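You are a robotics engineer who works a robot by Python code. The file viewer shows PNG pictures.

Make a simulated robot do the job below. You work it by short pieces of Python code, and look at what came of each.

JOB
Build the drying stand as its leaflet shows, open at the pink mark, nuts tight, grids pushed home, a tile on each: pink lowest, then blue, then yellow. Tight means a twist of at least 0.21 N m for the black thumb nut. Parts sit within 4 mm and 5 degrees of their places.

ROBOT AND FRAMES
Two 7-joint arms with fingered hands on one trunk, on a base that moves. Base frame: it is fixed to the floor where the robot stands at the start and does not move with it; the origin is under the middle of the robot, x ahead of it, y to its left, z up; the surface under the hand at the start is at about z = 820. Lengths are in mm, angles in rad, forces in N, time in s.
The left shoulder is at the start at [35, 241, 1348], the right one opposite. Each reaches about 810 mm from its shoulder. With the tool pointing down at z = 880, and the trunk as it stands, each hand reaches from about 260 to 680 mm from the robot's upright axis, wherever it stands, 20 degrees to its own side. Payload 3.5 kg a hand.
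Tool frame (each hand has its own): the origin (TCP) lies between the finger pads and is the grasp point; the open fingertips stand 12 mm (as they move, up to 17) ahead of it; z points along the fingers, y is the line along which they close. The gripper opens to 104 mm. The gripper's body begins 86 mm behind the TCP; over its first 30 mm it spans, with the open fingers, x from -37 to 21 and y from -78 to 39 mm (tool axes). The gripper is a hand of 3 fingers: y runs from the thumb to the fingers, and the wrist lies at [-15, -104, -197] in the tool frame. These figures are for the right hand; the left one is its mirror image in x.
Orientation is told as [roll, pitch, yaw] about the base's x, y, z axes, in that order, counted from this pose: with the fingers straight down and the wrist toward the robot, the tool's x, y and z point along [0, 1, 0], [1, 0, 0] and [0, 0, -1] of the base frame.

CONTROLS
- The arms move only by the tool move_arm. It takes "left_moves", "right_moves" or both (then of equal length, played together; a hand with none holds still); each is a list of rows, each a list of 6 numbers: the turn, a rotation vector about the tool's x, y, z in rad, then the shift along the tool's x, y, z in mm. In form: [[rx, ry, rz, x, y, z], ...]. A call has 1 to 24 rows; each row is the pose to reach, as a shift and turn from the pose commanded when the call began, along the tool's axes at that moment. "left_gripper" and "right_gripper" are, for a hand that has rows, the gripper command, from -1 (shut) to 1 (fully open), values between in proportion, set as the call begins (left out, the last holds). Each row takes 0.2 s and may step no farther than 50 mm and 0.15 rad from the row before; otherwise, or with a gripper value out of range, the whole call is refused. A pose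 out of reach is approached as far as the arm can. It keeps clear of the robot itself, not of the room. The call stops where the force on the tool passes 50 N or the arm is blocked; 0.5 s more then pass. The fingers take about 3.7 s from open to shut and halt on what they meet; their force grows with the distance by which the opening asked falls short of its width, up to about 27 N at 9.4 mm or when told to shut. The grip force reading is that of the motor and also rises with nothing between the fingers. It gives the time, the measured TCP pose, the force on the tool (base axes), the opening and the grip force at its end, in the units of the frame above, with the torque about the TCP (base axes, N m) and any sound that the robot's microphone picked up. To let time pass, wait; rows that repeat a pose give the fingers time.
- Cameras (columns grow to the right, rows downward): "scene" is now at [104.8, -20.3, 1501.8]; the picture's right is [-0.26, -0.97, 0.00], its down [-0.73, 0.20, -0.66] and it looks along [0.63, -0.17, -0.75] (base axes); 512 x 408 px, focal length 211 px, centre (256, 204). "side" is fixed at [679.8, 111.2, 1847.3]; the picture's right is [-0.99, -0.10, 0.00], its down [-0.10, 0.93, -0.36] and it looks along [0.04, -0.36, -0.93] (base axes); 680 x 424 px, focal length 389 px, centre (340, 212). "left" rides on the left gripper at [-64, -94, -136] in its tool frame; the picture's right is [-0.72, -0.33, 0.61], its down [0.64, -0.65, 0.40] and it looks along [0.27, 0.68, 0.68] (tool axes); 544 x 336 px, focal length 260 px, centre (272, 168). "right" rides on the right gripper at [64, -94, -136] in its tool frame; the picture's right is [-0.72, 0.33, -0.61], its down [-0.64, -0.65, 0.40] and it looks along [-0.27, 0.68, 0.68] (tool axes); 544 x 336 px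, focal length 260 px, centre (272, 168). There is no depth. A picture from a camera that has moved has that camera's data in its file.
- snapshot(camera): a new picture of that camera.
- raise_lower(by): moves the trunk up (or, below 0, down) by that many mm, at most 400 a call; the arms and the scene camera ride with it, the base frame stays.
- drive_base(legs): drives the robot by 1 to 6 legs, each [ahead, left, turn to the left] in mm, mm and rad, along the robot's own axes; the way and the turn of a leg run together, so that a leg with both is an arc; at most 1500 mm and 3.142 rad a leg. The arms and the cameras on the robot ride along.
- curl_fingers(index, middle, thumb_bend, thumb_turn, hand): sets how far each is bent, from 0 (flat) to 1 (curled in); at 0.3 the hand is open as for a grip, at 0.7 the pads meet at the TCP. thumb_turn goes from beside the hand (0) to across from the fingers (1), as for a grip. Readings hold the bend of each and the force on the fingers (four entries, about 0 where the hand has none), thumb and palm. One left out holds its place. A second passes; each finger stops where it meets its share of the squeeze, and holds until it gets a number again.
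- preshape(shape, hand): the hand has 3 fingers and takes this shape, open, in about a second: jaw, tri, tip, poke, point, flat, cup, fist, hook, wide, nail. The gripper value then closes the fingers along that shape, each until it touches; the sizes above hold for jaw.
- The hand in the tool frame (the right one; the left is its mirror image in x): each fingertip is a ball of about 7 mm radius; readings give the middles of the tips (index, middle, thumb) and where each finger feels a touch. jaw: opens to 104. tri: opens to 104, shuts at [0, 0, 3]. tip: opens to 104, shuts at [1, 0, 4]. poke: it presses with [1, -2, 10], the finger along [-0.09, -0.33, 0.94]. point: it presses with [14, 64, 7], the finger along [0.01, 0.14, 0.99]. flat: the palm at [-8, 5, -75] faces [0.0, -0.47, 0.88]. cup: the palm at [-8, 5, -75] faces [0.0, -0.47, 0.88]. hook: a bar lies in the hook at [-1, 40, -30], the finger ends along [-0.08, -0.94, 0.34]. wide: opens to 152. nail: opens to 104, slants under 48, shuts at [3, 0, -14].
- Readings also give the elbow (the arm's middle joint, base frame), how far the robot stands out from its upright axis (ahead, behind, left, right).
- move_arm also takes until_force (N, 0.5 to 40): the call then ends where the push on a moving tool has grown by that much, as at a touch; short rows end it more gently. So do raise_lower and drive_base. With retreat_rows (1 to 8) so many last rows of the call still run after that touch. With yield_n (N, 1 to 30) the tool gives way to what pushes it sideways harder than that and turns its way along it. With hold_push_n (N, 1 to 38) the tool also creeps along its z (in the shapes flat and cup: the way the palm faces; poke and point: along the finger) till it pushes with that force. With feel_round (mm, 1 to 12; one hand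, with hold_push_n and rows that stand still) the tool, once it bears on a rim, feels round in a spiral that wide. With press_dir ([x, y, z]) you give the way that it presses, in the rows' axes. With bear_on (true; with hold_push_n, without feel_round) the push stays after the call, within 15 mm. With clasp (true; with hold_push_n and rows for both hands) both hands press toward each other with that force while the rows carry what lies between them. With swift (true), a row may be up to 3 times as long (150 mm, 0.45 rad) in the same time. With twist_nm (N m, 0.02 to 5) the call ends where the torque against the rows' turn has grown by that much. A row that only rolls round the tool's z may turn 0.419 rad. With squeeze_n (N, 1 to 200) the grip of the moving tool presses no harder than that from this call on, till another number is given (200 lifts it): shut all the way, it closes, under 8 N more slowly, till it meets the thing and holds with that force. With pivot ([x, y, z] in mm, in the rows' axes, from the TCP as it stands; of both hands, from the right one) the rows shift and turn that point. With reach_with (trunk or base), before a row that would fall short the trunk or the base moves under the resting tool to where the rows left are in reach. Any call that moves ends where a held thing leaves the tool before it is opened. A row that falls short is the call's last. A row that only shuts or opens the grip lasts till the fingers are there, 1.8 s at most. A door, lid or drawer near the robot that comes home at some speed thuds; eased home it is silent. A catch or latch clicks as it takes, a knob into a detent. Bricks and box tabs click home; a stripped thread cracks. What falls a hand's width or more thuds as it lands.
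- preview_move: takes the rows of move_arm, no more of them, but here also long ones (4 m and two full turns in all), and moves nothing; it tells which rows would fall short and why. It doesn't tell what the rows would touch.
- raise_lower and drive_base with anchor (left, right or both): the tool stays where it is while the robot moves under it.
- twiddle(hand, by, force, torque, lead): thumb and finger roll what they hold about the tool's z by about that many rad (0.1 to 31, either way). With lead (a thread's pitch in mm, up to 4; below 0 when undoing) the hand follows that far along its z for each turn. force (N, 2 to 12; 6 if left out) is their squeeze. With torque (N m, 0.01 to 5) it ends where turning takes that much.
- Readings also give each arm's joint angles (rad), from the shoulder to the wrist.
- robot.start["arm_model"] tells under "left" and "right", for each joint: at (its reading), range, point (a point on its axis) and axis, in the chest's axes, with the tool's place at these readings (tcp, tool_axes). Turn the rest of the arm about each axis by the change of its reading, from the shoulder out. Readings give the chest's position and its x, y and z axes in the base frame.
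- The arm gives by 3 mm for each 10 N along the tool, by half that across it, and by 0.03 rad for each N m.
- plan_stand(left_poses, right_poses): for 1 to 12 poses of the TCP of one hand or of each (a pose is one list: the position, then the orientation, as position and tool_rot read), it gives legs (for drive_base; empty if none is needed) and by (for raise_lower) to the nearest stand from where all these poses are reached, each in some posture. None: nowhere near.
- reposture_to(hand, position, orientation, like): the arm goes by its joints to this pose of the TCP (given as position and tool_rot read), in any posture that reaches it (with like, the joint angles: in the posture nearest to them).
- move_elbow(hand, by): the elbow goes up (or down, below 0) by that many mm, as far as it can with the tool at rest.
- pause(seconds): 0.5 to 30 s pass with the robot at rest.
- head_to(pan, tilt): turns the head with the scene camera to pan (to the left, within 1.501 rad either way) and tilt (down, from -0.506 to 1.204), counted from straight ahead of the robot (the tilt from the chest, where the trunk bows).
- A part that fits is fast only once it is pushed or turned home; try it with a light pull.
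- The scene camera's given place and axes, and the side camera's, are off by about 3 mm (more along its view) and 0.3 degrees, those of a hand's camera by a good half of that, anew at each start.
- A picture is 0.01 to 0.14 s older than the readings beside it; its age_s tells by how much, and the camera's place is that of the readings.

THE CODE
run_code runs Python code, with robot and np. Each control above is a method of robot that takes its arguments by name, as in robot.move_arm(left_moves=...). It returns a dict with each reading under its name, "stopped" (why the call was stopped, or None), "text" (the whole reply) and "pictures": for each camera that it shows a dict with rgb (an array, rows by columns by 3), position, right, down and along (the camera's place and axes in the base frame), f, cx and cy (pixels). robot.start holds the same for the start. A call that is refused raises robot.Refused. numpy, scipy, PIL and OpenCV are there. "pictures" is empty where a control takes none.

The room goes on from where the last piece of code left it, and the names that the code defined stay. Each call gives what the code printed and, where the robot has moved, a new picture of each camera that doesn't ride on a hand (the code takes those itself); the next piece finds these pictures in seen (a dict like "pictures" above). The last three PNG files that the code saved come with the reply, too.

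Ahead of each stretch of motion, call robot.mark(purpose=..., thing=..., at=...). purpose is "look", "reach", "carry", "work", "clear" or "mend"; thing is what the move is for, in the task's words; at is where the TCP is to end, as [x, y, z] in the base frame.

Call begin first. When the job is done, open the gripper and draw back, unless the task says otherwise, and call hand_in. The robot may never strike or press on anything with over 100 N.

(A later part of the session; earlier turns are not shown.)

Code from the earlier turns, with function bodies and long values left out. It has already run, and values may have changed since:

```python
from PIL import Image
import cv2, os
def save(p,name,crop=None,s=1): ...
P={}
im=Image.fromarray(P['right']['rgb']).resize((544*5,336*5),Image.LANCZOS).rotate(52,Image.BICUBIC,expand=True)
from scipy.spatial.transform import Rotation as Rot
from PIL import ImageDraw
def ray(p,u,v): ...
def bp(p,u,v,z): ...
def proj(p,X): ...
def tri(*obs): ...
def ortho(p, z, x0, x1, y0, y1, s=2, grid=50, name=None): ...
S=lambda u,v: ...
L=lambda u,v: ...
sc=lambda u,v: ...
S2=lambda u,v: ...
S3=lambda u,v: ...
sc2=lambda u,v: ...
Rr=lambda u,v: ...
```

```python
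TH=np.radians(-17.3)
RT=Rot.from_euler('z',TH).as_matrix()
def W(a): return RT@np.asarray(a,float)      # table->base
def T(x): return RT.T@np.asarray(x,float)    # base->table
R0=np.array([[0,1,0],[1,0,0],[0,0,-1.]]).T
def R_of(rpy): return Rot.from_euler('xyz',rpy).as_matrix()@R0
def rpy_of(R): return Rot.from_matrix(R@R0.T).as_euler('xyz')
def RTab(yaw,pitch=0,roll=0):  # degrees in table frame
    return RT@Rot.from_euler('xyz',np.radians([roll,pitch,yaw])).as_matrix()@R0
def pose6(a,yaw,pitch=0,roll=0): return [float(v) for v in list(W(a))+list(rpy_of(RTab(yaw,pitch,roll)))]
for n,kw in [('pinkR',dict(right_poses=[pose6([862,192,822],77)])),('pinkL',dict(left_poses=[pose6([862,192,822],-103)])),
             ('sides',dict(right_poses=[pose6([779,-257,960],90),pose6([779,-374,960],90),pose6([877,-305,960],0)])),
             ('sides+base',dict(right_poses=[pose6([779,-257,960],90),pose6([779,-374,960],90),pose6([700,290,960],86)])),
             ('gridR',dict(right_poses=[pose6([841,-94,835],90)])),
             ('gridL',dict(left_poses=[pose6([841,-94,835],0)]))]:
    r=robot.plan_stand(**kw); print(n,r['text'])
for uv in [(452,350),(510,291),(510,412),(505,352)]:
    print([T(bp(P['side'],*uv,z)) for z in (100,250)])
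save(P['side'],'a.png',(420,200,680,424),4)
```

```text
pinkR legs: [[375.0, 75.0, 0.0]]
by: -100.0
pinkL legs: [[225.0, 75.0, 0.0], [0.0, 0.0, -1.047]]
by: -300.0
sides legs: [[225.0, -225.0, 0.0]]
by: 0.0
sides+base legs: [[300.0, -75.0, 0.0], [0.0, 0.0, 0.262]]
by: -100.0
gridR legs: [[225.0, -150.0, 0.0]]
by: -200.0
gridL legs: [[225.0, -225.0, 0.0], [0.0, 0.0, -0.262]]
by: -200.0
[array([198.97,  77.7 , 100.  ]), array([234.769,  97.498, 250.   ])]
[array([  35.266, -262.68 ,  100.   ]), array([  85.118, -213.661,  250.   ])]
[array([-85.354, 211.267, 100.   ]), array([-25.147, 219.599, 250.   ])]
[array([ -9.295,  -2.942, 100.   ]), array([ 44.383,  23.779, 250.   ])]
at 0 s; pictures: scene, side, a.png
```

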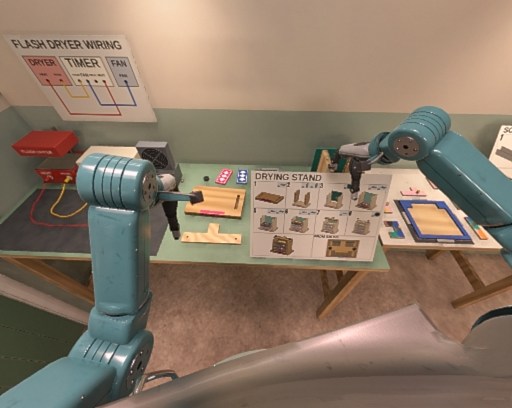

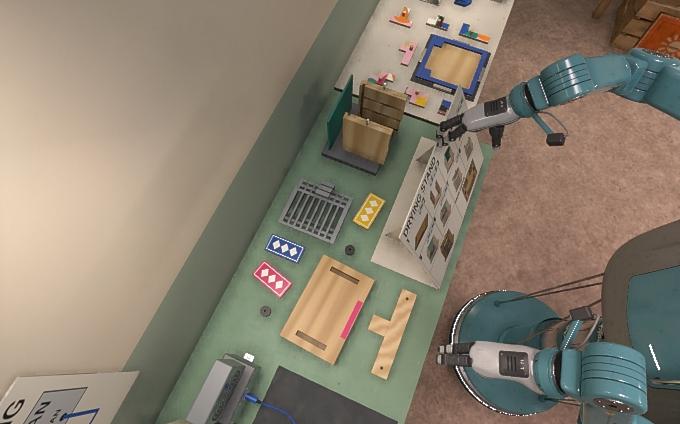

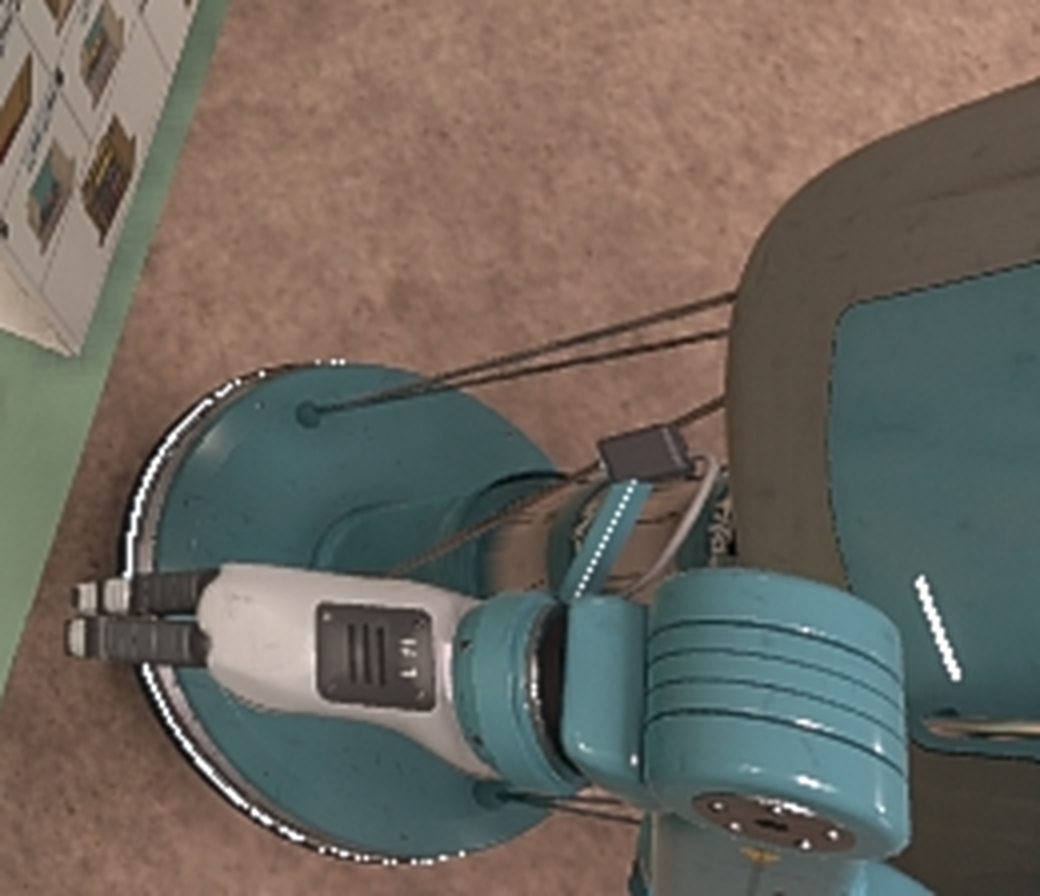

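```python
r=robot.preview_move(right_moves=[[0,0,-0.5,0,50,-80],[0,0,-1.2,0,150,-80]])
print(r)
print('leg',T(bp(P['scene'],322,316,0)),T(bp(P['scene'],455,306,0)))
AM=robot.start['arm_model']
def rotv(v): return Rot.from_rotvec(v).as_matrix()
def axrot(a,t):
    K=np.array([[0,-a[2],a[1]],[a[2],0,-a[0]],[-a[1],a[0],0]]); return np.eye(3)+np.sin(t)*K+(1-np.cos(t))*K@K
_AM={h:{k:np.array(v,float) for k,v in AM[h].items()} for h in AM}
for h in _AM: _AM[h]['axis']/=np.linalg.norm(_AM[h]['axis'],axis=1)[:,None]
def fk(h,q):
    m=_AM[h];R=np.eye(3);t=np.zeros(3);pts=[];axs=[]
    for i in range(7):
        p=m['point'][i];a=m['axis'][i]
        pts.append(R@p+t);axs.append(R@a)
        Ri=axrot(a,q[i]-m['at'][i]); t=t+R@(p-Ri@p); R=R@Ri
    return R@m['tcp']+t,R@m['tool_axes'].T,np.array(pts),np.array(axs)
def chest(s): return np.array(s['chest position']),np.array(s['chest axes']).T
st=robot.start
for h in ['left','right']:
    c,Rc=chest(st);p,R,pts,axs=fk(h,st[h+'_joint angles']);print(h,c+Rc@p,rpy_of(Rc@R),st[h+'_position'])
    print('j6,j7 in tool',R.T@(pts[5]-p),R.T@(pts[6]-p),R.T@axs[6])
    print(fk(h,np.zeros(7))[2])
save(P['scene'],'a.png',None,3)
```

```text
{'stopped': None, 'text': 'every row is in reach\nright fingertips at the last pose, as now bent (base frame): [[610.0, -295.0, 1188.0], [627.0, -300.0, 1187.0], [574.0, -406.0, 1189.0]]', 'every row is in reach': '', 'right fingertips at the last pose, as now bent (base frame)': [[610.0, -295.0, 1188.0], [627.0, -300.0, 1187.0], [574.0, -406.0, 1189.0]], 'pictures': {}}
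leg [ 473.034 -400.804    0.   ] [  567.492 -1294.215     0.   ]
left [ 439.408   81.092 1117.001] [ 0.     0.002 -0.   ] [439.3, 81.8, 1118.4]
j6,j7 in tool [  15.161 -104.441 -197.23 ] [  15.146  -71.349 -153.31 ] [ 0.    -0.602 -0.799]
[[  20.     173.5      0.   ]
 [  20.     240.5      0.   ]
 [  20.026  240.494  -90.471]
 [  48.711  240.512 -301.605]
 [  19.943  240.454 -390.681]
 [  19.948  240.498 -579.966]
 [  19.945  240.481 -634.959]]
right [ 444.989 -351.551 1110.373] [-0.001  0.001  0.002] [445.9, -351.2, 1109.8]
j6,j7 in tool [ -15.156 -104.454 -197.223] [ -15.151  -71.362 -153.302] [-0.     0.602  0.799]
[[  20.    -173.5      0.   ]
 [  20.    -240.5      0.   ]
 [  20.005 -240.509  -90.547]
 [  48.745 -240.458 -301.631]
 [  20.034 -240.564 -390.678]
 [  19.968 -240.555 -580.016]
 [  19.957 -240.55  -635.01 ]]
at 0 s; pictures: scene, side, a.png
```

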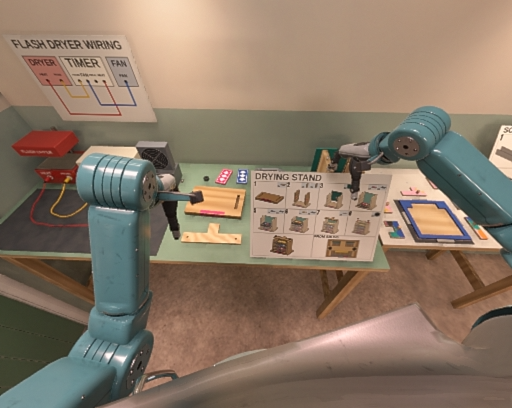

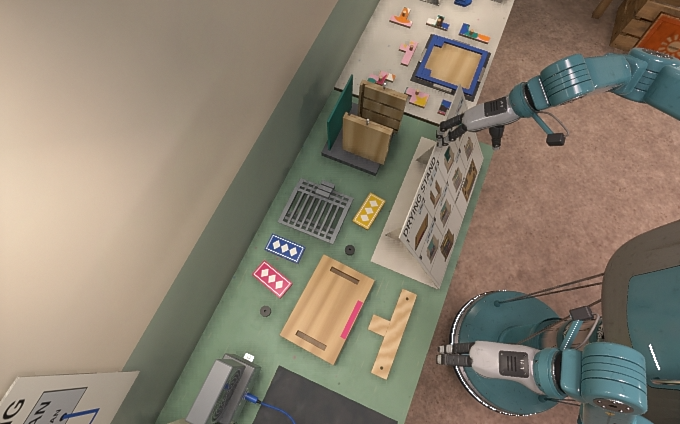

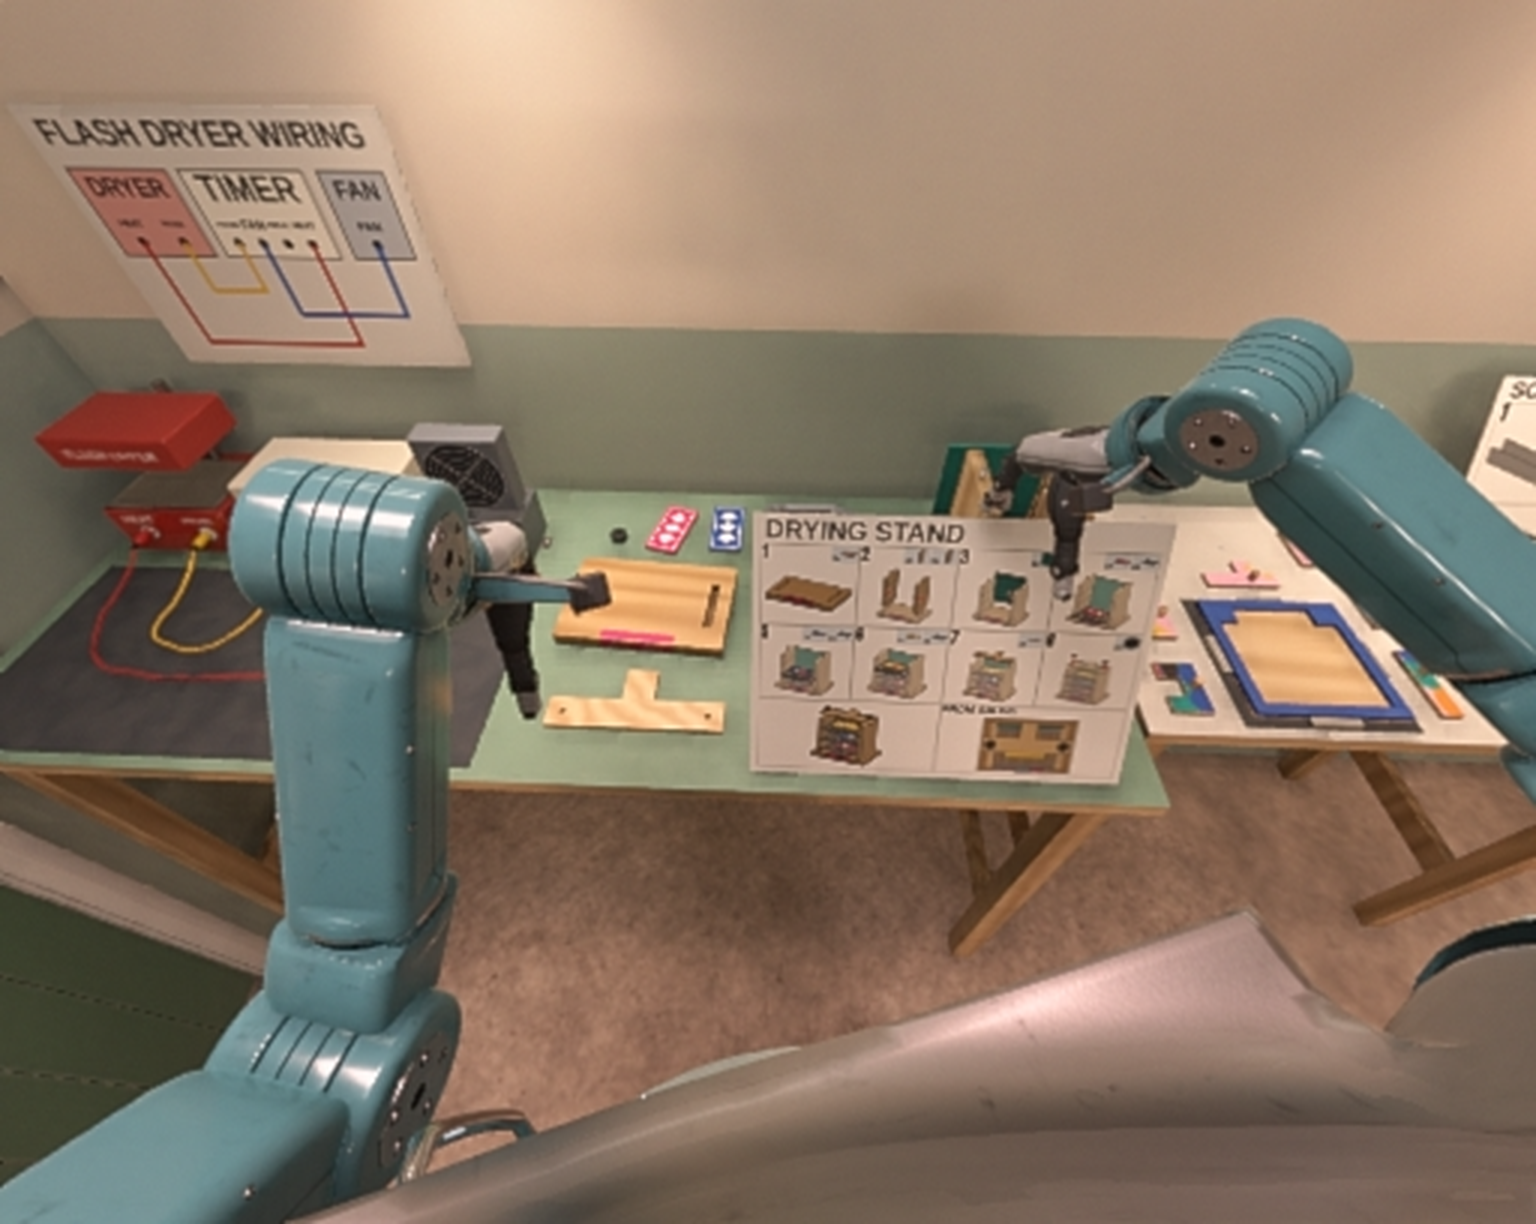

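```python
Z0={h:fk(h,np.zeros(7)) for h in ['left','right']}
for h in Z0: print(h,np.round(Z0[h][3],3).tolist(),Z0[h][1])
AX={h:np.round(Z0[h][3]) for h in Z0}
WT={'left':np.array([15.16,-104.45,-197.23]),'right':np.array([-15.16,-104.45,-197.23])}
def euler3(R,axes):
    idx=[int(np.argmax(abs(a))) for a in axes];sg=np.array([a[i] for a,i in zip(axes,idx)])
    seq=''.join('XYZ'[i] for i in idx)
    e=Rot.from_matrix(R).as_euler(seq)
    if idx[0]==idx[2]: e2=np.stack([e[:,0]+np.pi,-e[:,1],e[:,2]+np.pi],1)
    else: e2=np.stack([e[:,0]+np.pi,np.pi-e[:,1],e[:,2]+np.pi],1)
    w=lambda x:(x+np.pi)%(2*np.pi)-np.pi
    return w(e*sg),w(e2*sg)
import warnings; warnings.filterwarnings('ignore')
def ik_all(h,p,R,ch,n=72):
    """all joint solutions over elbow swivel. returns q, margin, elbow(base), swivel deg (0=down, 90=outward)"""
    c,Rc=ch;pc=Rc.T@(p-c);Rt=Rc.T@R
    Sh=np.array([20,240.5 if h=='left' else -240.5,0]);w=pc+Rt@WT[h];v=w-Sh;d=np.linalg.norm(v)
    e0=np.array([28.73,0,-301.62]);f0=np.array([-28.73,0,-278.38]);l1=np.linalg.norm(e0);l2=np.linalg.norm(f0)
    if d>l1+l2-0.5: return None
    q4=np.arccos((d*d-l1*l1-l2*l2)/(2*l1*l2))+np.arctan2(28.73,301.62)+np.arctan2(28.73,278.38)
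    R4=axrot(AX[h][3],q4);v0=e0+R4@f0;u0=v0/d;n0=e0-u0*(e0@u0);n0/=np.linalg.norm(n0)
    F0=np.stack([u0,n0,np.cross(u0,n0)],1)
    u=v/d;dn=np.array([0,0,-1.]);dn-=u*(dn@u);dn/=np.linalg.norm(dn);ou=np.cross(u,dn)*(1 if h=='left' else -1)
    ps=np.linspace(-np.pi,np.pi,n,endpoint=False)
    nn=np.cos(ps)[:,None]*dn+np.sin(ps)[:,None]*ou
    F=np.stack([np.repeat(u[None],n,0),nn,np.cross(u,nn)],2);R3=F@F0.T
    Rw=np.transpose(R3@R4,(0,2,1))@Rt@Z0[h][1].T
    el=(Sh+R3@e0)@Rc.T+c
    out=[];rg=_AM[h]['range']
    for A in euler3(R3,AX[h][:3]):
        for B in euler3(Rw,AX[h][4:]):
            q=np.concatenate([A,np.full((n,1),q4),B],1)
            m=np.minimum(q-rg[:,0],rg[:,1]-q).min(1)
            for i in np.where(m>0)[0]: out.append((q[i],m[i],el[i],np.degrees(ps[i])))
    return dict(sol=out,sh=c+Rc@Sh,wr=c+Rc@w,d=d)
LF_O=np.array([448,44,825.]);LF_U=np.array([151,0,265.]);LF_V=np.array([0,-418,0.])
def d_leaf(X):
    X=np.atleast_2d(X)@RT-LF_O
    s=np.clip(X@LF_U/(LF_U@LF_U),0,1);t=np.clip(X@LF_V/(LF_V@LF_V),0,1)
    return np.linalg.norm(X-s[:,None]*LF_U-t[:,None]*LF_V,axis=1)
_t=np.linspace(0,1,12)[:,None]
def arm_clear(sh,el,wr):
    return min(d_leaf(sh+(el-sh)*_t).min()-50,d_leaf(el+(wr-el)*_t).min()-50,d_leaf(el)[0]-70,d_leaf(wr)[0]-62)
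def mkchest(a,b,hd,z=1348.6,pitch=0.0418,dx=15.3):
    Rz=RT@Rot.from_euler('z',np.radians(hd)).as_matrix()
    return W([a,b,0])+Rz@[dx,0,z],Rz@Rot.from_euler('y',pitch).as_matrix()
def rep(h,a,R,ch,name=''):
    k=ik_all(h,W(a),R,ch)
    if k is None: print(name,'far');return
    s=[x for x in k['sol'] if x[0][5]<0]
    s2=[x for x in k['sol'] if x[0][5]>=0]
    if not s: print(name,'d=%.0f'%k['d'],'limits; flipped',len(s2));return
    b=max(s,key=lambda x:x[1])
    cl=[arm_clear(k['sh'],x[2],k['wr']) for x in s]
    print(name,'d=%.0f'%k['d'],'sw %d..%d n=%d'%(min(x[3] for x in s),max(x[3] for x in s),len(s)),'best m=%.2f sw=%d'%(b[1],b[3]),np.round(b[0],2),'clear %.0f (%.0f..%.0f)'%(arm_clear(k['sh'],b[2],k['wr']),min(cl),max(cl)))
for stand in [(310,50,0),(310,50,20),(310,100,20),(310,50,35)]:
    print(stand);ch=mkchest(*stand)
    rep('right',[778,-374,960],RTab(90),ch,' pickR')
    rep('right',[779,-257,960],RTab(90),ch,' pickL')
    rep('right',[689,106,960],RTab(86),ch,' placeR')
    rep('right',[702,291,960],RTab(86),ch,' placeL')
    rep('right',[877,-305,960],RTab(0),ch,' pickB')
    rep('right',[751,195,1110],RTab(-4),ch,' aboveB')
    rep('right',[751,195,960],RTab(-4),ch,' placeB')
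    rep('right',[841,-94,830],RTab(90),ch,' pickG')
    rep('right',[505,212,860],RTab(-4),ch,' preG')
    rep('right',[625,204,860],RTab(-4),ch,' homeG')
    rep('right',[862,192,822],RTab(77),ch,' pink')
    rep('right',[869,103,822],RTab(90),ch,' blue')
```

```text
left [[0.0, -1.0, 0.0], [1.0, 0.0, 0.0], [-0.0, 0.0, 1.0], [0.0, -1.0, 0.0], [0.0, 0.0, 1.0], [-0.0, -1.0, 0.0], [0.0, 0.0, 1.0]] [[-0.     0.799 -0.602]
 [ 1.     0.    -0.   ]
 [-0.    -0.602 -0.799]]
right [[0.0, -1.0, 0.0], [-1.0, 0.0, 0.0], [-0.0, 0.0, -1.0], [0.0, -1.0, -0.0], [-0.0, 0.0, -1.0], [-0.0, -1.0, -0.0], [-0.0, -0.0, -1.0]] [[-0.     0.798 -0.602]
 [ 1.    -0.    -0.   ]
 [-0.    -0.602 -0.798]]
(310, 50, 0)
 pickR d=566 sw -140..130 n=55 best m=0.61 sw=95 [ 1.16  0.86 -1.44  0.69  2.19 -1.4  -1.94] clear 95 (29..125)
 pickL d=517 sw -145..130 n=45 best m=0.82 sw=90 [ 1.11  0.89 -1.39  1.16  2.05 -1.15 -1.55] clear 80 (-8..144)
 placeR d=443 sw -15..145 n=32 best m=0.72 sw=80 [ 1.14  0.32 -1.6   1.61  1.25 -0.78 -0.24] clear 53 (-20..57)
 placeL d=557 sw 45..99 n=12 best m=0.04 sw=69 [ 1.11 -0.36 -1.54  0.79  1.35 -0.79 -0.44] clear 59 (37..83)
 pickB d=485 sw -140..135 n=56 best m=1.14 sw=75 [ 0.85  0.86 -1.01  1.37  0.8  -0.84  0.55] clear 51 (-22..124)
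 aboveB d=484 sw 34..135 n=21 best m=0.17 sw=85 [ 1.47 -0.24 -1.56  1.38  0.78 -1.65  1.65] clear 149 (36..202)
 placeB d=519 sw 20..114 n=20 best m=0.13 sw=64 [ 1.03 -0.27 -1.54  1.14  0.33 -1.47  1.55] clear 33 (10..85)
 pickG far
 preG d=493 sw -24..59 n=18 best m=0.11 sw=15 [ 0.22 -0.3  -1.56  1.32 -0.48 -1.65  1.59] clear 99 (37..157)
 homeG d=514 sw 0..85 n=18 best m=0.11 sw=40 [ 0.57 -0.29 -1.56  1.18 -0.12 -1.51  1.63] clear 31 (14..62)
 pink far
 blue far
(310, 50, 20)
 pickR d=520 sw -150..165 n=39 best m=0.70 sw=95 [-0.13  1.31 -0.13  1.14  2.13 -1.31 -1.86] clear 107 (-5..164)
 pickL d=460 sw -180..175 n=41 best m=0.90 sw=90 [-0.08  1.28 -0.19  1.52  1.96 -1.1  -1.48] clear 84 (-30..144)
 placeR d=370 sw -24..135 n=33 best m=0.55 sw=24 [ 0.25  0.3  -0.47  1.96  0.73 -1.43 -0.51] clear -38 (-49..57)
 placeL d=489 sw -10..145 n=32 best m=0.55 sw=80 [ 1.17  0.15 -1.6   1.35  1.09 -0.75  0.13] clear 87 (-44..130)
 pickB d=426 sw -180..165 n=67 best m=0.81 sw=40 [-0.04  0.65  0.36  1.7   0.57 -1.17  0.15] clear -11 (-58..124)
 aboveB d=416 sw 0..170 n=23 best m=0.51 sw=114 [ 1.84  0.11 -1.95  1.75  1.16 -1.5   2.12] clear 202 (-6..202)
 placeB d=456 sw -10..145 n=32 best m=0.49 sw=95 [ 1.33  0.11 -1.88  1.54  0.69 -1.52  2.07] clear 82 (-50..103)
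 pickG d=538 sw -135..125 n=53 best m=0.95 sw=64 [ 0.55  0.68 -0.7   0.99  1.6  -1.03 -1.47] clear -14 (-61..115)
 preG d=470 sw -35..90 n=26 best m=0.22 sw=9 [ 0.18 -0.18 -1.37  1.47 -0.55 -1.78  1.69] clear 53 (-21..150)
 homeG d=472 sw -24..125 n=31 best m=0.35 sw=75 [ 0.94 -0.05 -1.89  1.45  0.37 -1.65  2.19] clear -19 (-46..70)
 pink far
 blue far
(310, 100, 20)
 pickR d=552 sw -145..135 n=39 best m=0.59 sw=99 [ 0.16  1.33 -0.46  0.85  2.23 -1.42 -2.05] clear 99 (12..149)
 pickL d=483 sw -180..175 n=44 best m=0.80 sw=90 [-0.17  1.27 -0.06  1.39  2.01 -1.21 -1.63] clear 80 (-19..144)
 placeR d=351 sw -24..130 n=32 best m=0.46 sw=20 [ 0.11  0.28 -0.25  2.05  0.75 -1.53 -0.67] clear -33 (-33..57)
 placeL d=455 sw -15..145 n=33 best m=0.72 sw=80 [ 1.14  0.32 -1.58  1.55  1.03 -0.77  0.16] clear 88 (-58..130)
 pickB d=446 sw -180..175 n=68 best m=0.92 sw=49 [-0.13  0.79  0.39  1.6   0.74 -1.05  0.11] clear 8 (-62..124)
 aboveB d=375 sw -4..165 n=20 best m=0.51 sw=120 [ 1.94  0.22 -2.05  1.94  1.17 -1.43  2.2 ] clear 202 (13..202)
 placeB d=419 sw -20..145 n=34 best m=0.53 sw=104 [ 1.45  0.22 -2.04  1.74  0.74 -1.46  2.21] clear 95 (-59..103)
 pickG d=544 sw -135..125 n=53 best m=0.90 sw=64 [ 0.5   0.73 -0.59  0.94  1.63 -1.1  -1.58] clear -13 (-62..114)
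 preG d=432 sw -49..99 n=31 best m=0.31 sw=-10 [-0.1  -0.09 -1.15  1.67 -0.82 -1.65  1.48] clear 103 (-41..162)
 homeG d=435 sw -35..130 n=34 best m=0.41 sw=9 [ 0.15  0.01 -1.02  1.65 -0.54 -1.6   1.39] clear 28 (-57..88)
 pink d=576 sw -145..120 n=54 best m=0.48 sw=34 [ 0.81  0.08 -0.66  0.51  1.14 -0.78 -1.1 ] clear -1 (-15..61)
 blue d=575 sw -140..120 n=53 best m=0.48 sw=4 [ 0.75  0.09 -0.01  0.52  0.77 -1.14 -1.57] clear -7 (-8..70)
(310, 50, 35)
 pickR d=510 sw -180..175 n=53 best m=0.41 sw=69 [-0.71  0.88  0.91  1.21  1.73 -1.6  -1.84] clear 62 (-7..168)
 pickL d=438 sw -180..175 n=49 best m=0.51 sw=64 [-0.64  0.78  0.79  1.64  1.63 -1.47 -1.47] clear 33 (-29..144)
 placeR d=318 sw -24..125 n=31 best m=0.32 sw=0 [-0.06 -0.    0.08  2.19  0.53 -1.67 -0.81] clear -34 (-58..57)
 placeL d=434 sw -20..140 n=33 best m=0.85 sw=64 [ 0.89  0.47 -1.24  1.66  0.8  -0.95  0.23] clear 75 (-69..130)
 pickB d=401 sw -180..165 n=88 best m=0.69 sw=24 [-0.21  0.37  0.96  1.82  0.55 -1.31 -0.16] clear -31 (-67..124)
 aboveB d=359 sw -10..154 n=16 best m=0.46 sw=120 [ 1.97  0.37 -2.11  2.02  1.22 -1.5   2.35] clear 202 (5..202)
 placeB d=404 sw -20..140 n=33 best m=0.46 sw=104 [ 1.45  0.37 -2.04  1.81  0.78 -1.54  2.35] clear 103 (-67..103)
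 pickG d=502 sw -130..149 n=53 best m=1.12 sw=80 [ 0.05  0.95 -0.36  1.27  1.74 -0.88 -1.42] clear 13 (-70..161)
 preG d=447 sw -40..109 n=29 best m=0.24 sw=-10 [-0.06 -0.17 -1.04  1.59 -0.82 -1.74  1.61] clear 66 (-57..144)
 homeG d=437 sw -29..130 n=33 best m=0.36 sw=95 [ 1.15  0.07 -2.12  1.65  0.64 -1.64  2.61] clear 26 (-69..81)
 pink d=543 sw -140..145 n=57 best m=0.90 sw=80 [ 0.85  0.51 -1.31  0.94  1.46 -0.48 -0.55] clear 67 (-61..146)
 blue d=538 sw -135..145 n=54 best m=0.95 sw=54 [ 0.54  0.56 -0.62  0.99  1.38 -0.88 -1.14] clear 19 (-51..154)
at 0 s; pictures: none, as the robot has not moved
```

```python
for a in [900,1000,1200]:
    r=robot.plan_stand(right_poses=[pose6([a,192,822],77)]);print(a,r['text'])
im=Image.fromarray(P['side']['rgb']).crop((420,200,680,424)).resize((1300,1120),Image.LANCZOS);d=ImageDraw.Draw(im)
t=np.linspace(0,2*np.pi,60)
for rr,z,col in [(240,150,'red'),(240,250,'orange'),(100,300,'yellow'),(80,600,'lime'),(80,820,'cyan')]:
    uv=(proj(P['side'],np.stack([rr*np.cos(t),rr*np.sin(t),0*t+z],1))-[420,200])*5
    d.line([tuple(x) for x in uv],fill=col)
im.save('a.png')
for z in [200,300]: print(bp(P['side'],497.5,303.7,z),bp(P['side'],542,398.5,z))
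```

```text
900 legs: [[375.0, 150.0, 0.0]]
by: -200.0
1000 legs: [[375.0, 150.0, 0.0], [0.0, 0.0, 0.524]]
by: -200.0
1200 legs: None
by: None
[  51.526 -181.53   200.   ] [-103.063  161.085  200.   ]
[  89.666 -163.76   300.   ] [-55.539 158.057 300.   ]
at 0 s; pictures: scene, side, a.png
```

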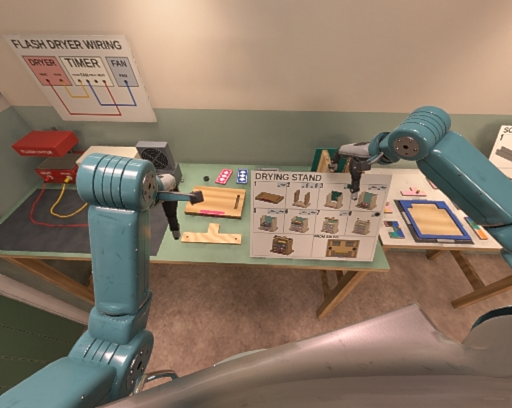

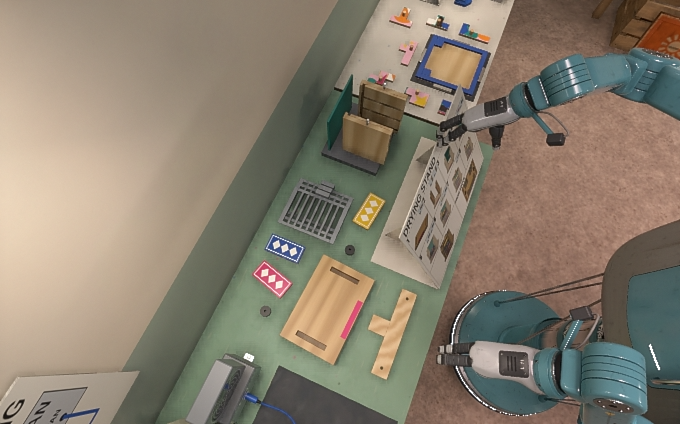

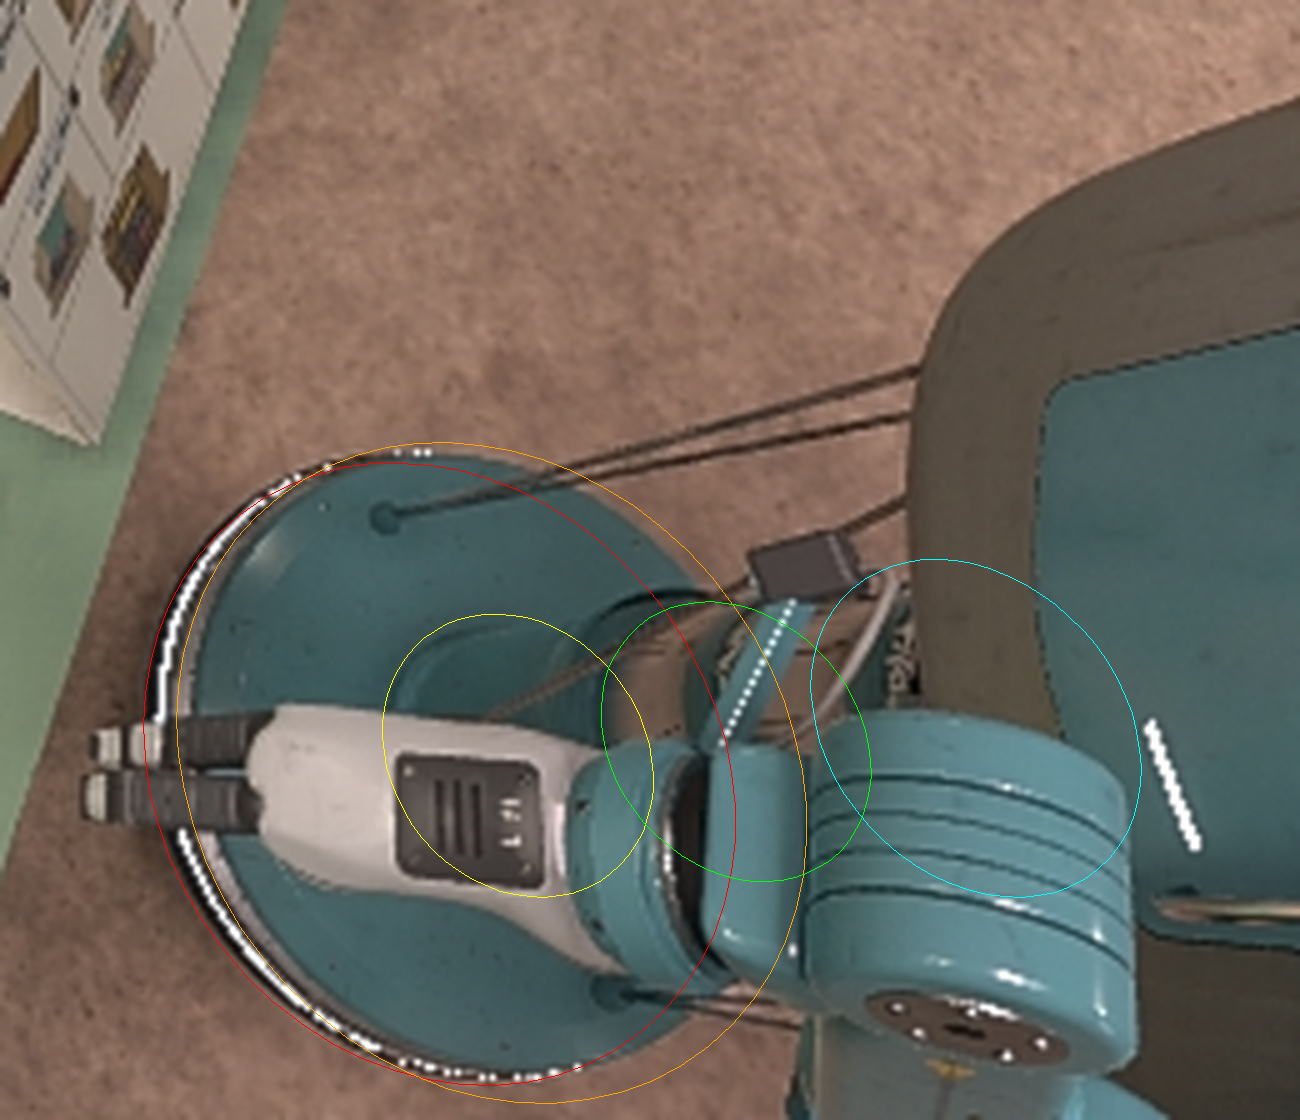

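```python
def planeview(p,O,U,V,w,h,s):
    us=(np.arange(int(w*s))+.5)/s;vs=(np.arange(int(h*s))+.5)/s
    X=O+us[None,:,None]*U+vs[:,None,None]*V
    uv=proj(p,X).astype(np.float32)
    return cv2.remap(p['rgb'],uv[...,0]-.5,uv[...,1]-.5,cv2.INTER_CUBIC)
TL=np.array([584.86,-135.567,1090.]);TR=np.array([459.033,-534.435,1090]);BL=np.array([440.619,-91.394,831])
U=(TR-TL)/np.linalg.norm(TR-TL);V=(BL-TL)/np.linalg.norm(BL-TL)
def avg(c,n=8):
    ps=[robot.snapshot(camera=c)['pictures'][c] for i in range(n)]
    p=dict(ps[-1]);p['rgb']=np.clip(np.mean([q['rgb'] for q in ps],0)+.5,0,255).astype(np.uint8);p['sd']=np.std([q['rgb'] for q in ps],0).mean();return p
PA={c:avg(c) for c in P}
print([PA[c]['sd'] for c in PA])
ims=[planeview(PA[c],TL+U*230+V*200,U,V,160,105,5) for c in ['scene','side','right']]
Image.fromarray(np.concatenate(ims,0)).save('a.png')
```

```text
[np.float64(0.6900509550477503), np.float64(0.6966719340185651), np.float64(4.4885984231332445), np.float64(6.770288683632448)]
at 0 s; pictures: a.png
```

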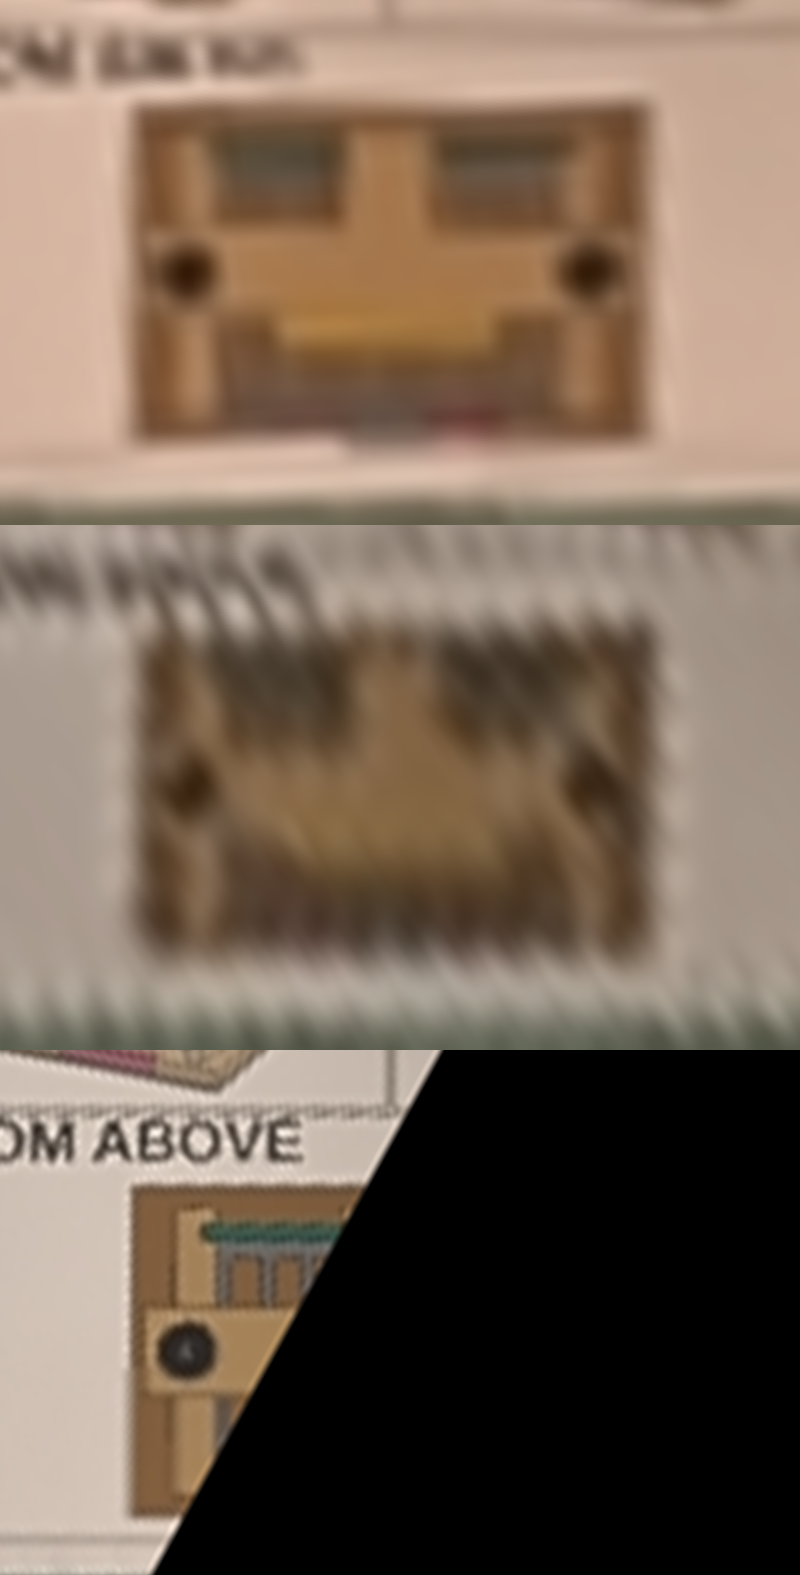

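```python
keys=[('pkR',[778,-374,960],90),('pkL',[779,-257,960],90),('plR',[689,106,960],86),('plL',[702,291,960],86),('pkB',[877,-305,960],0),('plB',[751,195,960],-4),('pkG',[841,-94,830],90),('pkG3',[841,-126,822],90),('preG',[505,212,860],-4),('homeG',[625,204,860],-4),('tile',[680,200,860],-4),('pink',[862,192,822],77),('blue',[869,103,822],90),('yel',[698,-91,822],171),('yel2',[698,-91,822],81),('nutR',[704,35,822],110),('nutL',[840,272,822],90),('bar',[520,190,820],0)]
def scan(stand,z=1348.6):
    ch=mkchest(*stand,z=z);o=[]
    for n,a,y in keys:
        k=ik_all('right',W(a),RTab(y),ch,36)
        if k is None:o.append(n+':far');continue
        s=[x for x in k['sol'] if x[0][5]<0 and x[1]>0.1 and -5<x[3]]
        ok=[x[3] for x in s if arm_clear(k['sh'],x[2],k['wr'])>15]
        bad=[x[3] for x in s if arm_clear(k['sh'],x[2],k['wr'])<=15]
        o.append('%s:%d/%s'%(n,k['d'],('none' if not ok else 'all' if not bad else '!%d-%d'%(min(bad),max(bad)))))
    print(stand,z,' '.join(o))
for stand in [(305,70,30),(305,120,30),(305,150,30),(280,120,30),(305,120,20),(320,120,25),(305,200,30),(305,260,30)]:
    scan(stand)
scan((305,120,30),1400)
```

```text
(305, 70, 30) 1348.6 pkR:527/all pkL:456/!40-49 plR:330/!0-59 plL:441/!0-49 pkB:420/!0-49 plB:408/!0-49 pkG:518/!0-80 pkG3:529/!0-80 preG:439/!80-80 homeG:434/!9-90 tile:443/!0-90 pink:555/!0-49 blue:552/!0-49 yel:479/!49-80 yel2:414/!0-109 nutR:448/!0-80 nutL:far bar:445/!20-90
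(305, 120, 30) 1348.6 pkR:562/all pkL:485/!40-40 plR:315/!0-59 plL:408/!0-49 pkB:445/!0-49 plB:372/!0-49 pkG:528/!0-80 pkG3:541/!0-80 preG:403/!9-9 homeG:399/!9-80 tile:409/!0-80 pink:539/!0-59 blue:544/!0-59 yel:478/!49-80 yel2:426/!0-120 nutR:443/!0-80 nutL:569/!0-40 bar:413/!9-80
(305, 150, 30) 1348.6 pkR:far pkL:503/!40-40 plR:310/!0-59 plL:389/!0-49 pkB:463/!0-49 plB:352/!0-49 pkG:536/!0-80 pkG3:551/!0-80 preG:384/all homeG:380/!20-80 tile:390/!9-80 pink:531/!0-59 blue:541/!0-59 yel:481/!49-80 yel2:436/none nutR:444/!0-80 nutL:557/!0-49 bar:396/!9-80
(280, 120, 30) 1348.6 pkR:577/all pkL:502/!40-40 plR:334/!0-59 plL:424/!0-49 pkB:464/!0-49 plB:385/!0-59 pkG:547/!0-80 pkG3:560/!0-80 preG:401/!80-80 homeG:404/!20-90 tile:417/!9-90 pink:557/!0-59 blue:564/!0-59 yel:497/!49-80 yel2:440/none nutR:461/!0-80 nutL:far bar:412/!20-90
(305, 120, 20) 1348.6 pkR:568/all pkL:497/!29-40 plR:348/!0-59 plL:445/!0-49 pkB:459/!0-49 plB:407/!0-59 pkG:550/!0-80 pkG3:562/!0-80 preG:416/!69-80 homeG:422/!20-90 tile:435/!9-90 pink:572/!0-59 blue:575/!0-49 yel:504/!49-80 yel2:441/!0-120 nutR:469/!0-80 nutL:far bar:426/!29-90
(320, 120, 25) 1348.6 pkR:554/all pkL:479/!40-40 plR:320/!0-59 plL:417/!0-49 pkB:440/!0-49 plB:382/!0-49 pkG:527/!0-80 pkG3:540/!0-80 preG:412/!80-80 homeG:408/!9-80 tile:418/!0-80 pink:544/!0-59 blue:547/!0-59 yel:480/!49-80 yel2:424/!0-120 nutR:445/!0-80 nutL:576/!0-29 bar:420/!9-80
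(305, 200, 30) 1348.6 pkR:far pkL:536/all plR:307/!9-59 plL:363/!0-59 pkB:495/!0-40 plB:322/!9-59 pkG:553/!0-80 pkG3:570/!0-69 preG:354/all homeG:351/!20-80 tile:363/!9-80 pink:521/!0-69 blue:539/!0-69 yel:489/!59-80 yel2:456/none nutR:448/!0-90 nutL:540/!0-59 bar:371/!9-69
(305, 260, 30) 1348.6 pkR:far pkL:579/all plR:314/!20-59 plL:338/!9-59 pkB:536/!0-29 plB:293/!20-59 pkG:578/!0-49 pkG3:far preG:325/all homeG:323/!29-80 tile:337/!29-90 pink:515/!0-69 blue:544/!0-69 yel:504/!59-90 yel2:486/none nutR:461/!9-99 nutL:526/!0-59 bar:349/!9-59
(305, 120, 30) 1400 pkR:581/all pkL:507/all plR:348/!0-40 plL:434/!0-40 pkB:470/!0-29 plB:401/!0-49 pkG:561/!0-49 pkG3:574/!0-20 preG:442/!29-69 homeG:438/!20-80 tile:447/!9-80 pink:571/!0-20 blue:576/all yel:515/!29-69 yel2:467/none nutR:483/!0-69 nutL:far bar:455/!20-80
at 0 s; pictures: none, as the robot has not moved
```

```python
keysL=[('pkR',[778,-374,960],-90),('pkL',[779,-257,960],-90),('plR',[689,106,960],-94),('plL',[702,291,960],-94),('pkB',[877,-305,960],0),('plB',[751,195,960],-4),('abB',[751,195,1110],-4),('pkG90',[841,-94,830],90),('pkG390',[841,-126,822],90),('pkG0',[841,-126,822],0),('preG',[505,212,860],-4),('homeG',[625,204,860],-4),('preG94',[505,212,860],-94),('homeG94',[625,204,860],-94),('tile',[680,200,860],-4),('pink',[862,192,822],-103),('blue',[869,103,822],-90),('yel',[698,-91,822],171),('yel2',[698,-91,822],-99),('nutR',[704,35,822],180),('nutL',[840,272,822],-90),('bar',[520,190,820],0)]
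def scanL(stand,z=1348.6):
    ch=mkchest(*stand,z=z);o=[]
    for n,a,y in keysL:
        k=ik_all('left',W(a),RTab(y),ch,36)
        if k is None:o.append(n+':far');continue
        s=[x for x in k['sol'] if x[0][5]<0 and x[1]>0.1 and -5<x[3]]
        ok=[x[3] for x in s if arm_clear(k['sh'],x[2],k['wr'])>15]
        bad=[x[3] for x in s if arm_clear(k['sh'],x[2],k['wr'])<=15]
        o.append('%s:%d/%s'%(n,k['d'],('none' if not ok else 'ok%d-%d'%(min(ok),max(ok)))+('' if not bad else '!%d-%d'%(min(bad),max(bad)))))
    print(stand,z,' '.join(o))
for stand in [(305,-60,-30),(305,-100,-30),(305,-60,-45),(305,-20,-45)]:
    scanL(stand)
scanL((305,-80,-35),1280)
```

```text
(305, -60, -30) 1348.6 pkR:557/ok20-130!0-9 pkL:480/ok40-130!0-29 plR:328/ok29-170 plL:421/ok49-170 pkB:559/ok20-130!9-9 plB:284/ok0-170 abB:214/none pkG90:far pkG390:far pkG0:495/ok49-130!0-40 preG:313/none homeG:312/ok49-170 preG94:351/ok40-80 homeG94:390/ok29-109 tile:327/ok20-149 pink:575/ok0-120 blue:545/ok0-120 yel:538/ok59-130!29-49 yel2:444/ok20-130!0-9 nutR:494/ok40-130 nutL:572/ok0-170 bar:341/none
(305, -100, -30) 1348.6 pkR:529/ok40-130!0-29 pkL:458/ok49-130!0-40 plR:340/ok29-130 plL:447/ok49-130 pkB:530/ok40-130!0-29 plB:298/ok0-170 abB:233/none pkG90:568/ok59-130!0-49 pkG390:far pkG0:476/ok59-130!0-49 preG:328/none homeG:327/ok49-170 preG94:374/ok49-80 homeG94:409/ok29-99 tile:341/ok20-159 pink:far blue:552/ok0-120 yel:520/ok59-130!40-49 yel2:435/ok29-130!0-20 nutR:487/ok49-130 nutL:far bar:352/none
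(305, -60, -45) 1348.6 pkR:498/ok29-130!0-20 pkL:423/ok40-120!0-29 plR:310/ok29-170 plL:426/ok49-140 pkB:501/ok40-130!0-29 plB:275/ok0-170 abB:202/none pkG90:537/ok49-80!0-9 pkG390:560/ok40-99!0-29 pkG0:449/ok40-130!0-29 preG:341/none homeG:323/none preG94:371/ok80-80 homeG94:394/ok40-80 tile:330/ok59-80 pink:557/ok0-170 blue:520/ok0-159 yel:490/ok49-130!40-40 yel2:407/ok29-130!0-20 nutR:455/ok49-140 nutL:564/ok0-170 bar:361/none
(305, -20, -45) 1348.6 pkR:527/ok29-130!0-20 pkL:447/ok29-130!0-20 plR:296/ok29-170 plL:398/ok49-140 pkB:531/ok29-130!0-20 plB:258/none abB:178/none pkG90:560/ok40-99!0-29 pkG390:far pkG0:468/ok40-130!0-29 preG:325/none homeG:308/none preG94:348/none homeG94:373/ok29-90 tile:315/ok59-170 pink:543/ok0-120 blue:512/ok0-149 yel:508/ok40-130!29-29 yel2:416/ok20-130!0-9 nutR:462/ok40-130 nutL:545/ok0-170 bar:350/none
(305, -80, -35) 1280 pkR:502/ok40-130!0-29 pkL:425/ok40-130!0-29 plR:291/ok40-130 plL:408/ok59-130 pkB:504/ok40-140!0-29 plB:245/none abB:215/none pkG90:525/ok80-80 pkG390:547/ok69-130 pkG0:425/ok29-130!0-20 preG:270/none homeG:261/ok59-69 preG94:316/ok59-69 homeG94:352/ok40-140 tile:275/ok29-170 pink:537/ok9-130 blue:499/ok0-120 yel:471/ok49-130 yel2:376/ok20-120!0-9 nutR:432/ok59-130 nutL:541/ok9-120 bar:289/none
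at 0 s; pictures: none, as the robot has not moved
```

```python
ST=dict(robot.start);CMD={}
def meas(h,s=None):
    s=s or ST
    c,Rc=chest(s);p,R,_,_=fk(h,s[h+'_joint angles']);p=c+Rc@p;R=Rc@R
    p2=np.array(s[h+'_position']);R2=R_of(s[h+'_tool_rot'])
    return (p+p2)/2,Rot.from_matrix([R,R2]).mean().as_matrix()
def sync(h,g=1.0):
    p,R=meas(h)
    if h not in CMD or g==1: CMD[h]=(p,R);return
    p0,Ra=CMD[h];CMD[h]=(p0+g*(p-p0),rotv(g*Rot.from_matrix(R@Ra.T).as_rotvec())@Ra)
sync('left');sync('right')
def ypr(R): return np.degrees(Rot.from_matrix(RT.T@R@R0.T).as_euler('xyz'))[::-1]
def swivel(h):
    c,Rc=chest(ST);_,_,pts,_=fk(h,ST[h+'_joint angles']);u=pts[5]-pts[1];d=np.linalg.norm(u);u/=d
    dn=np.array([0,0,-1.]);dn-=u*(dn@u);dn/=np.linalg.norm(dn);ou=np.cross(u,dn)*(1 if h=='left' else -1);e=pts[3]-pts[1]
    Q=pts@Rc.T+c
    return np.degrees(np.arctan2(e@ou,e@dn)),d,arm_clear(Q[1],Q[3],Q[5])
def show(h='right'):
    p,R=meas(h)
    print(h,'t=%.1f'%ST['time'],'tab',np.round(T(p),1),'ypr',np.round(ypr(R),1),'F',np.round(T(ST[h+'_contact_force']),1),'M',np.round(T(ST[h+'_torque']),2),'gap',ST[h+'_finger_gap'],'grip',ST[h+'_grasp_force'],'ff',ST[h+'_finger forces'])
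    print('   q',ST[h+'_joint angles'],'swivel %.0f d %.0f clear %.0f'%swivel(h),'chest z',ST['chest position'][2],'stopped',ST['stopped'])
KN=set(robot.start.keys())
def upd(r):
    global ST
    ST=dict(ST);
    for k in list(ST):
        if k not in KN: del ST[k]
    ST.update(r)
    ex={k:v for k,v in r.items() if k not in KN}
    if ex: print('  extra',ex)
    return r
def dense(p0,Ra,wps,blend):
    K=[(p0,Ra)]+[(np.asarray(p,float),R) for p,R in wps]
    def lerp(A,B,t): return (A[0]+(B[0]-A[0])*t,rotv(t*Rot.from_matrix(B[1]@A[1].T).as_rotvec())@A[1])
    def dist(A,B): return max(np.linalg.norm(A[0]-B[0]),300*Rot.from_matrix(B[1]@A[1].T).magnitude(),1e-6)
    out=[K[0]];cur=K[0]
    for i in range(1,len(K)):
        if i<len(K)-1:
            bl=blend[i-1] if hasattr(blend,'__len__') else blend
            A=lerp(K[i],K[i-1],min(.5,bl/dist(K[i],K[i-1])));B=lerp(K[i],K[i+1],min(.5,bl/dist(K[i],K[i+1])))
            out+=[lerp(cur,A,t) for t in np.linspace(0,1,25)[1:]]
            out+=[lerp(lerp(A,K[i],t),lerp(K[i],B,t),t) for t in np.linspace(0,1,20)[1:]];cur=B
        else: out+=[lerp(cur,K[i],t) for t in np.linspace(0,1,25)[1:]]
    return out,lerp
def plan(h,wps,v=42,w=0.13,blend=50,n=None,ease=True,start=None):
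    p0,Ra=start or CMD[h];D,lerp=dense(p0,Ra,wps,blend)
    ds=[max(np.linalg.norm(B[0]-A[0])/v,Rot.from_matrix(B[1]@A[1].T).magnitude()/w,1e-9) for A,B in zip(D[:-1],D[1:])]
    s=np.concatenate([[0],np.cumsum(ds)])
    N=n or int(np.ceil(s[-1]+(1.1 if ease else 0)));N=max(N,1)
    wt=np.ones(N)
    if ease and N>=3: wt[0]=.55;wt[-1]=.35
    ss=np.cumsum(wt)/wt.sum()*s[-1];res=[]
    for x in ss:
        i=min(np.searchsorted(s,x,'right')-1,len(D)-2);res.append(lerp(D[i],D[i+1],min(1,(x-s[i])/(s[i+1]-s[i]))))
    return res
def rows(h,poses):
    p0,Ra=CMD[h]
    return [[float(x) for x in np.concatenate([Rot.from_matrix(Ra.T@R).as_rotvec(),Ra.T@(p-p0)])] for p,R in poses]
def run(right=None,left=None,g=0.5,quiet=False,**kw):
    PS={h:p for h,p in [('right',right),('left',left)] if p}
    N=len(next(iter(PS.values())));k=int(np.ceil(N/24));m=int(np.ceil(N/k))
    for i in range(0,N,m):
        a={h+'_moves':rows(h,PS[h][i:i+m]) for h in PS}
        r=upd(robot.move_arm(**a,**kw))
        soft=any(x in kw for x in ['hold_push_n','yield_n'])
        for h in PS:
            if r['stopped'] or soft: sync(h)
            else:
                CMD[h]=PS[h][min(i+m,N)-1];e=T(meas(h)[0]-CMD[h][0])
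                if np.linalg.norm(e)>2: print('  off by',e)
                if g: sync(h,g)
        if r['stopped']: break
    if not quiet:
        for h in PS: show(h)
    return r
def wp(a,yaw,pitch=0,roll=0): return (W(a),RTab(yaw,pitch,roll))
def pv(h,poses):
    ix=np.unique(np.linspace(0,len(poses)-1,min(24,len(poses))).round().astype(int))
    print(len(poses),'rows:',robot.preview_move(**{h+'_moves':rows(h,[poses[i] for i in ix])})['text'].split('\n'+h+' fingertips')[0])
LOG=[]
def snap(c,n=4):
    p=avg(c,n);p['cam']=c;p['st']=dict(ST)
    if c in CMD: p['tool']=meas(c);p['cmd']=CMD[c]
    LOG.append(p);p['id']=len(LOG)-1;return p
for c in ['scene','side','left','right']: snap(c,8)
# first move
pr=plan('right',[(np.array([335,-375,1100.]),R_of([0,0,0]))],n=10)
pl=plan('left',[(np.array([331,150,1000.]),R_of([0,0,np.radians(-60)]))],n=10)
pv('right',pr);pv('left',pl)
c=dict(P['right']);c['position']=P['right']['position']+pr[-1][0]-CMD['right'][0]
print(proj(c,[TL+U*u+V*v for u in (255,360) for v in (220,290)]))
```

```text
10 rows: every row is in reach
10 rows: every row is in reach
[[176.033 207.369]
 [140.296 234.232]
 [222.838 269.224]
 [185.675 293.159]]
at 0 s; pictures: scene, side
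```

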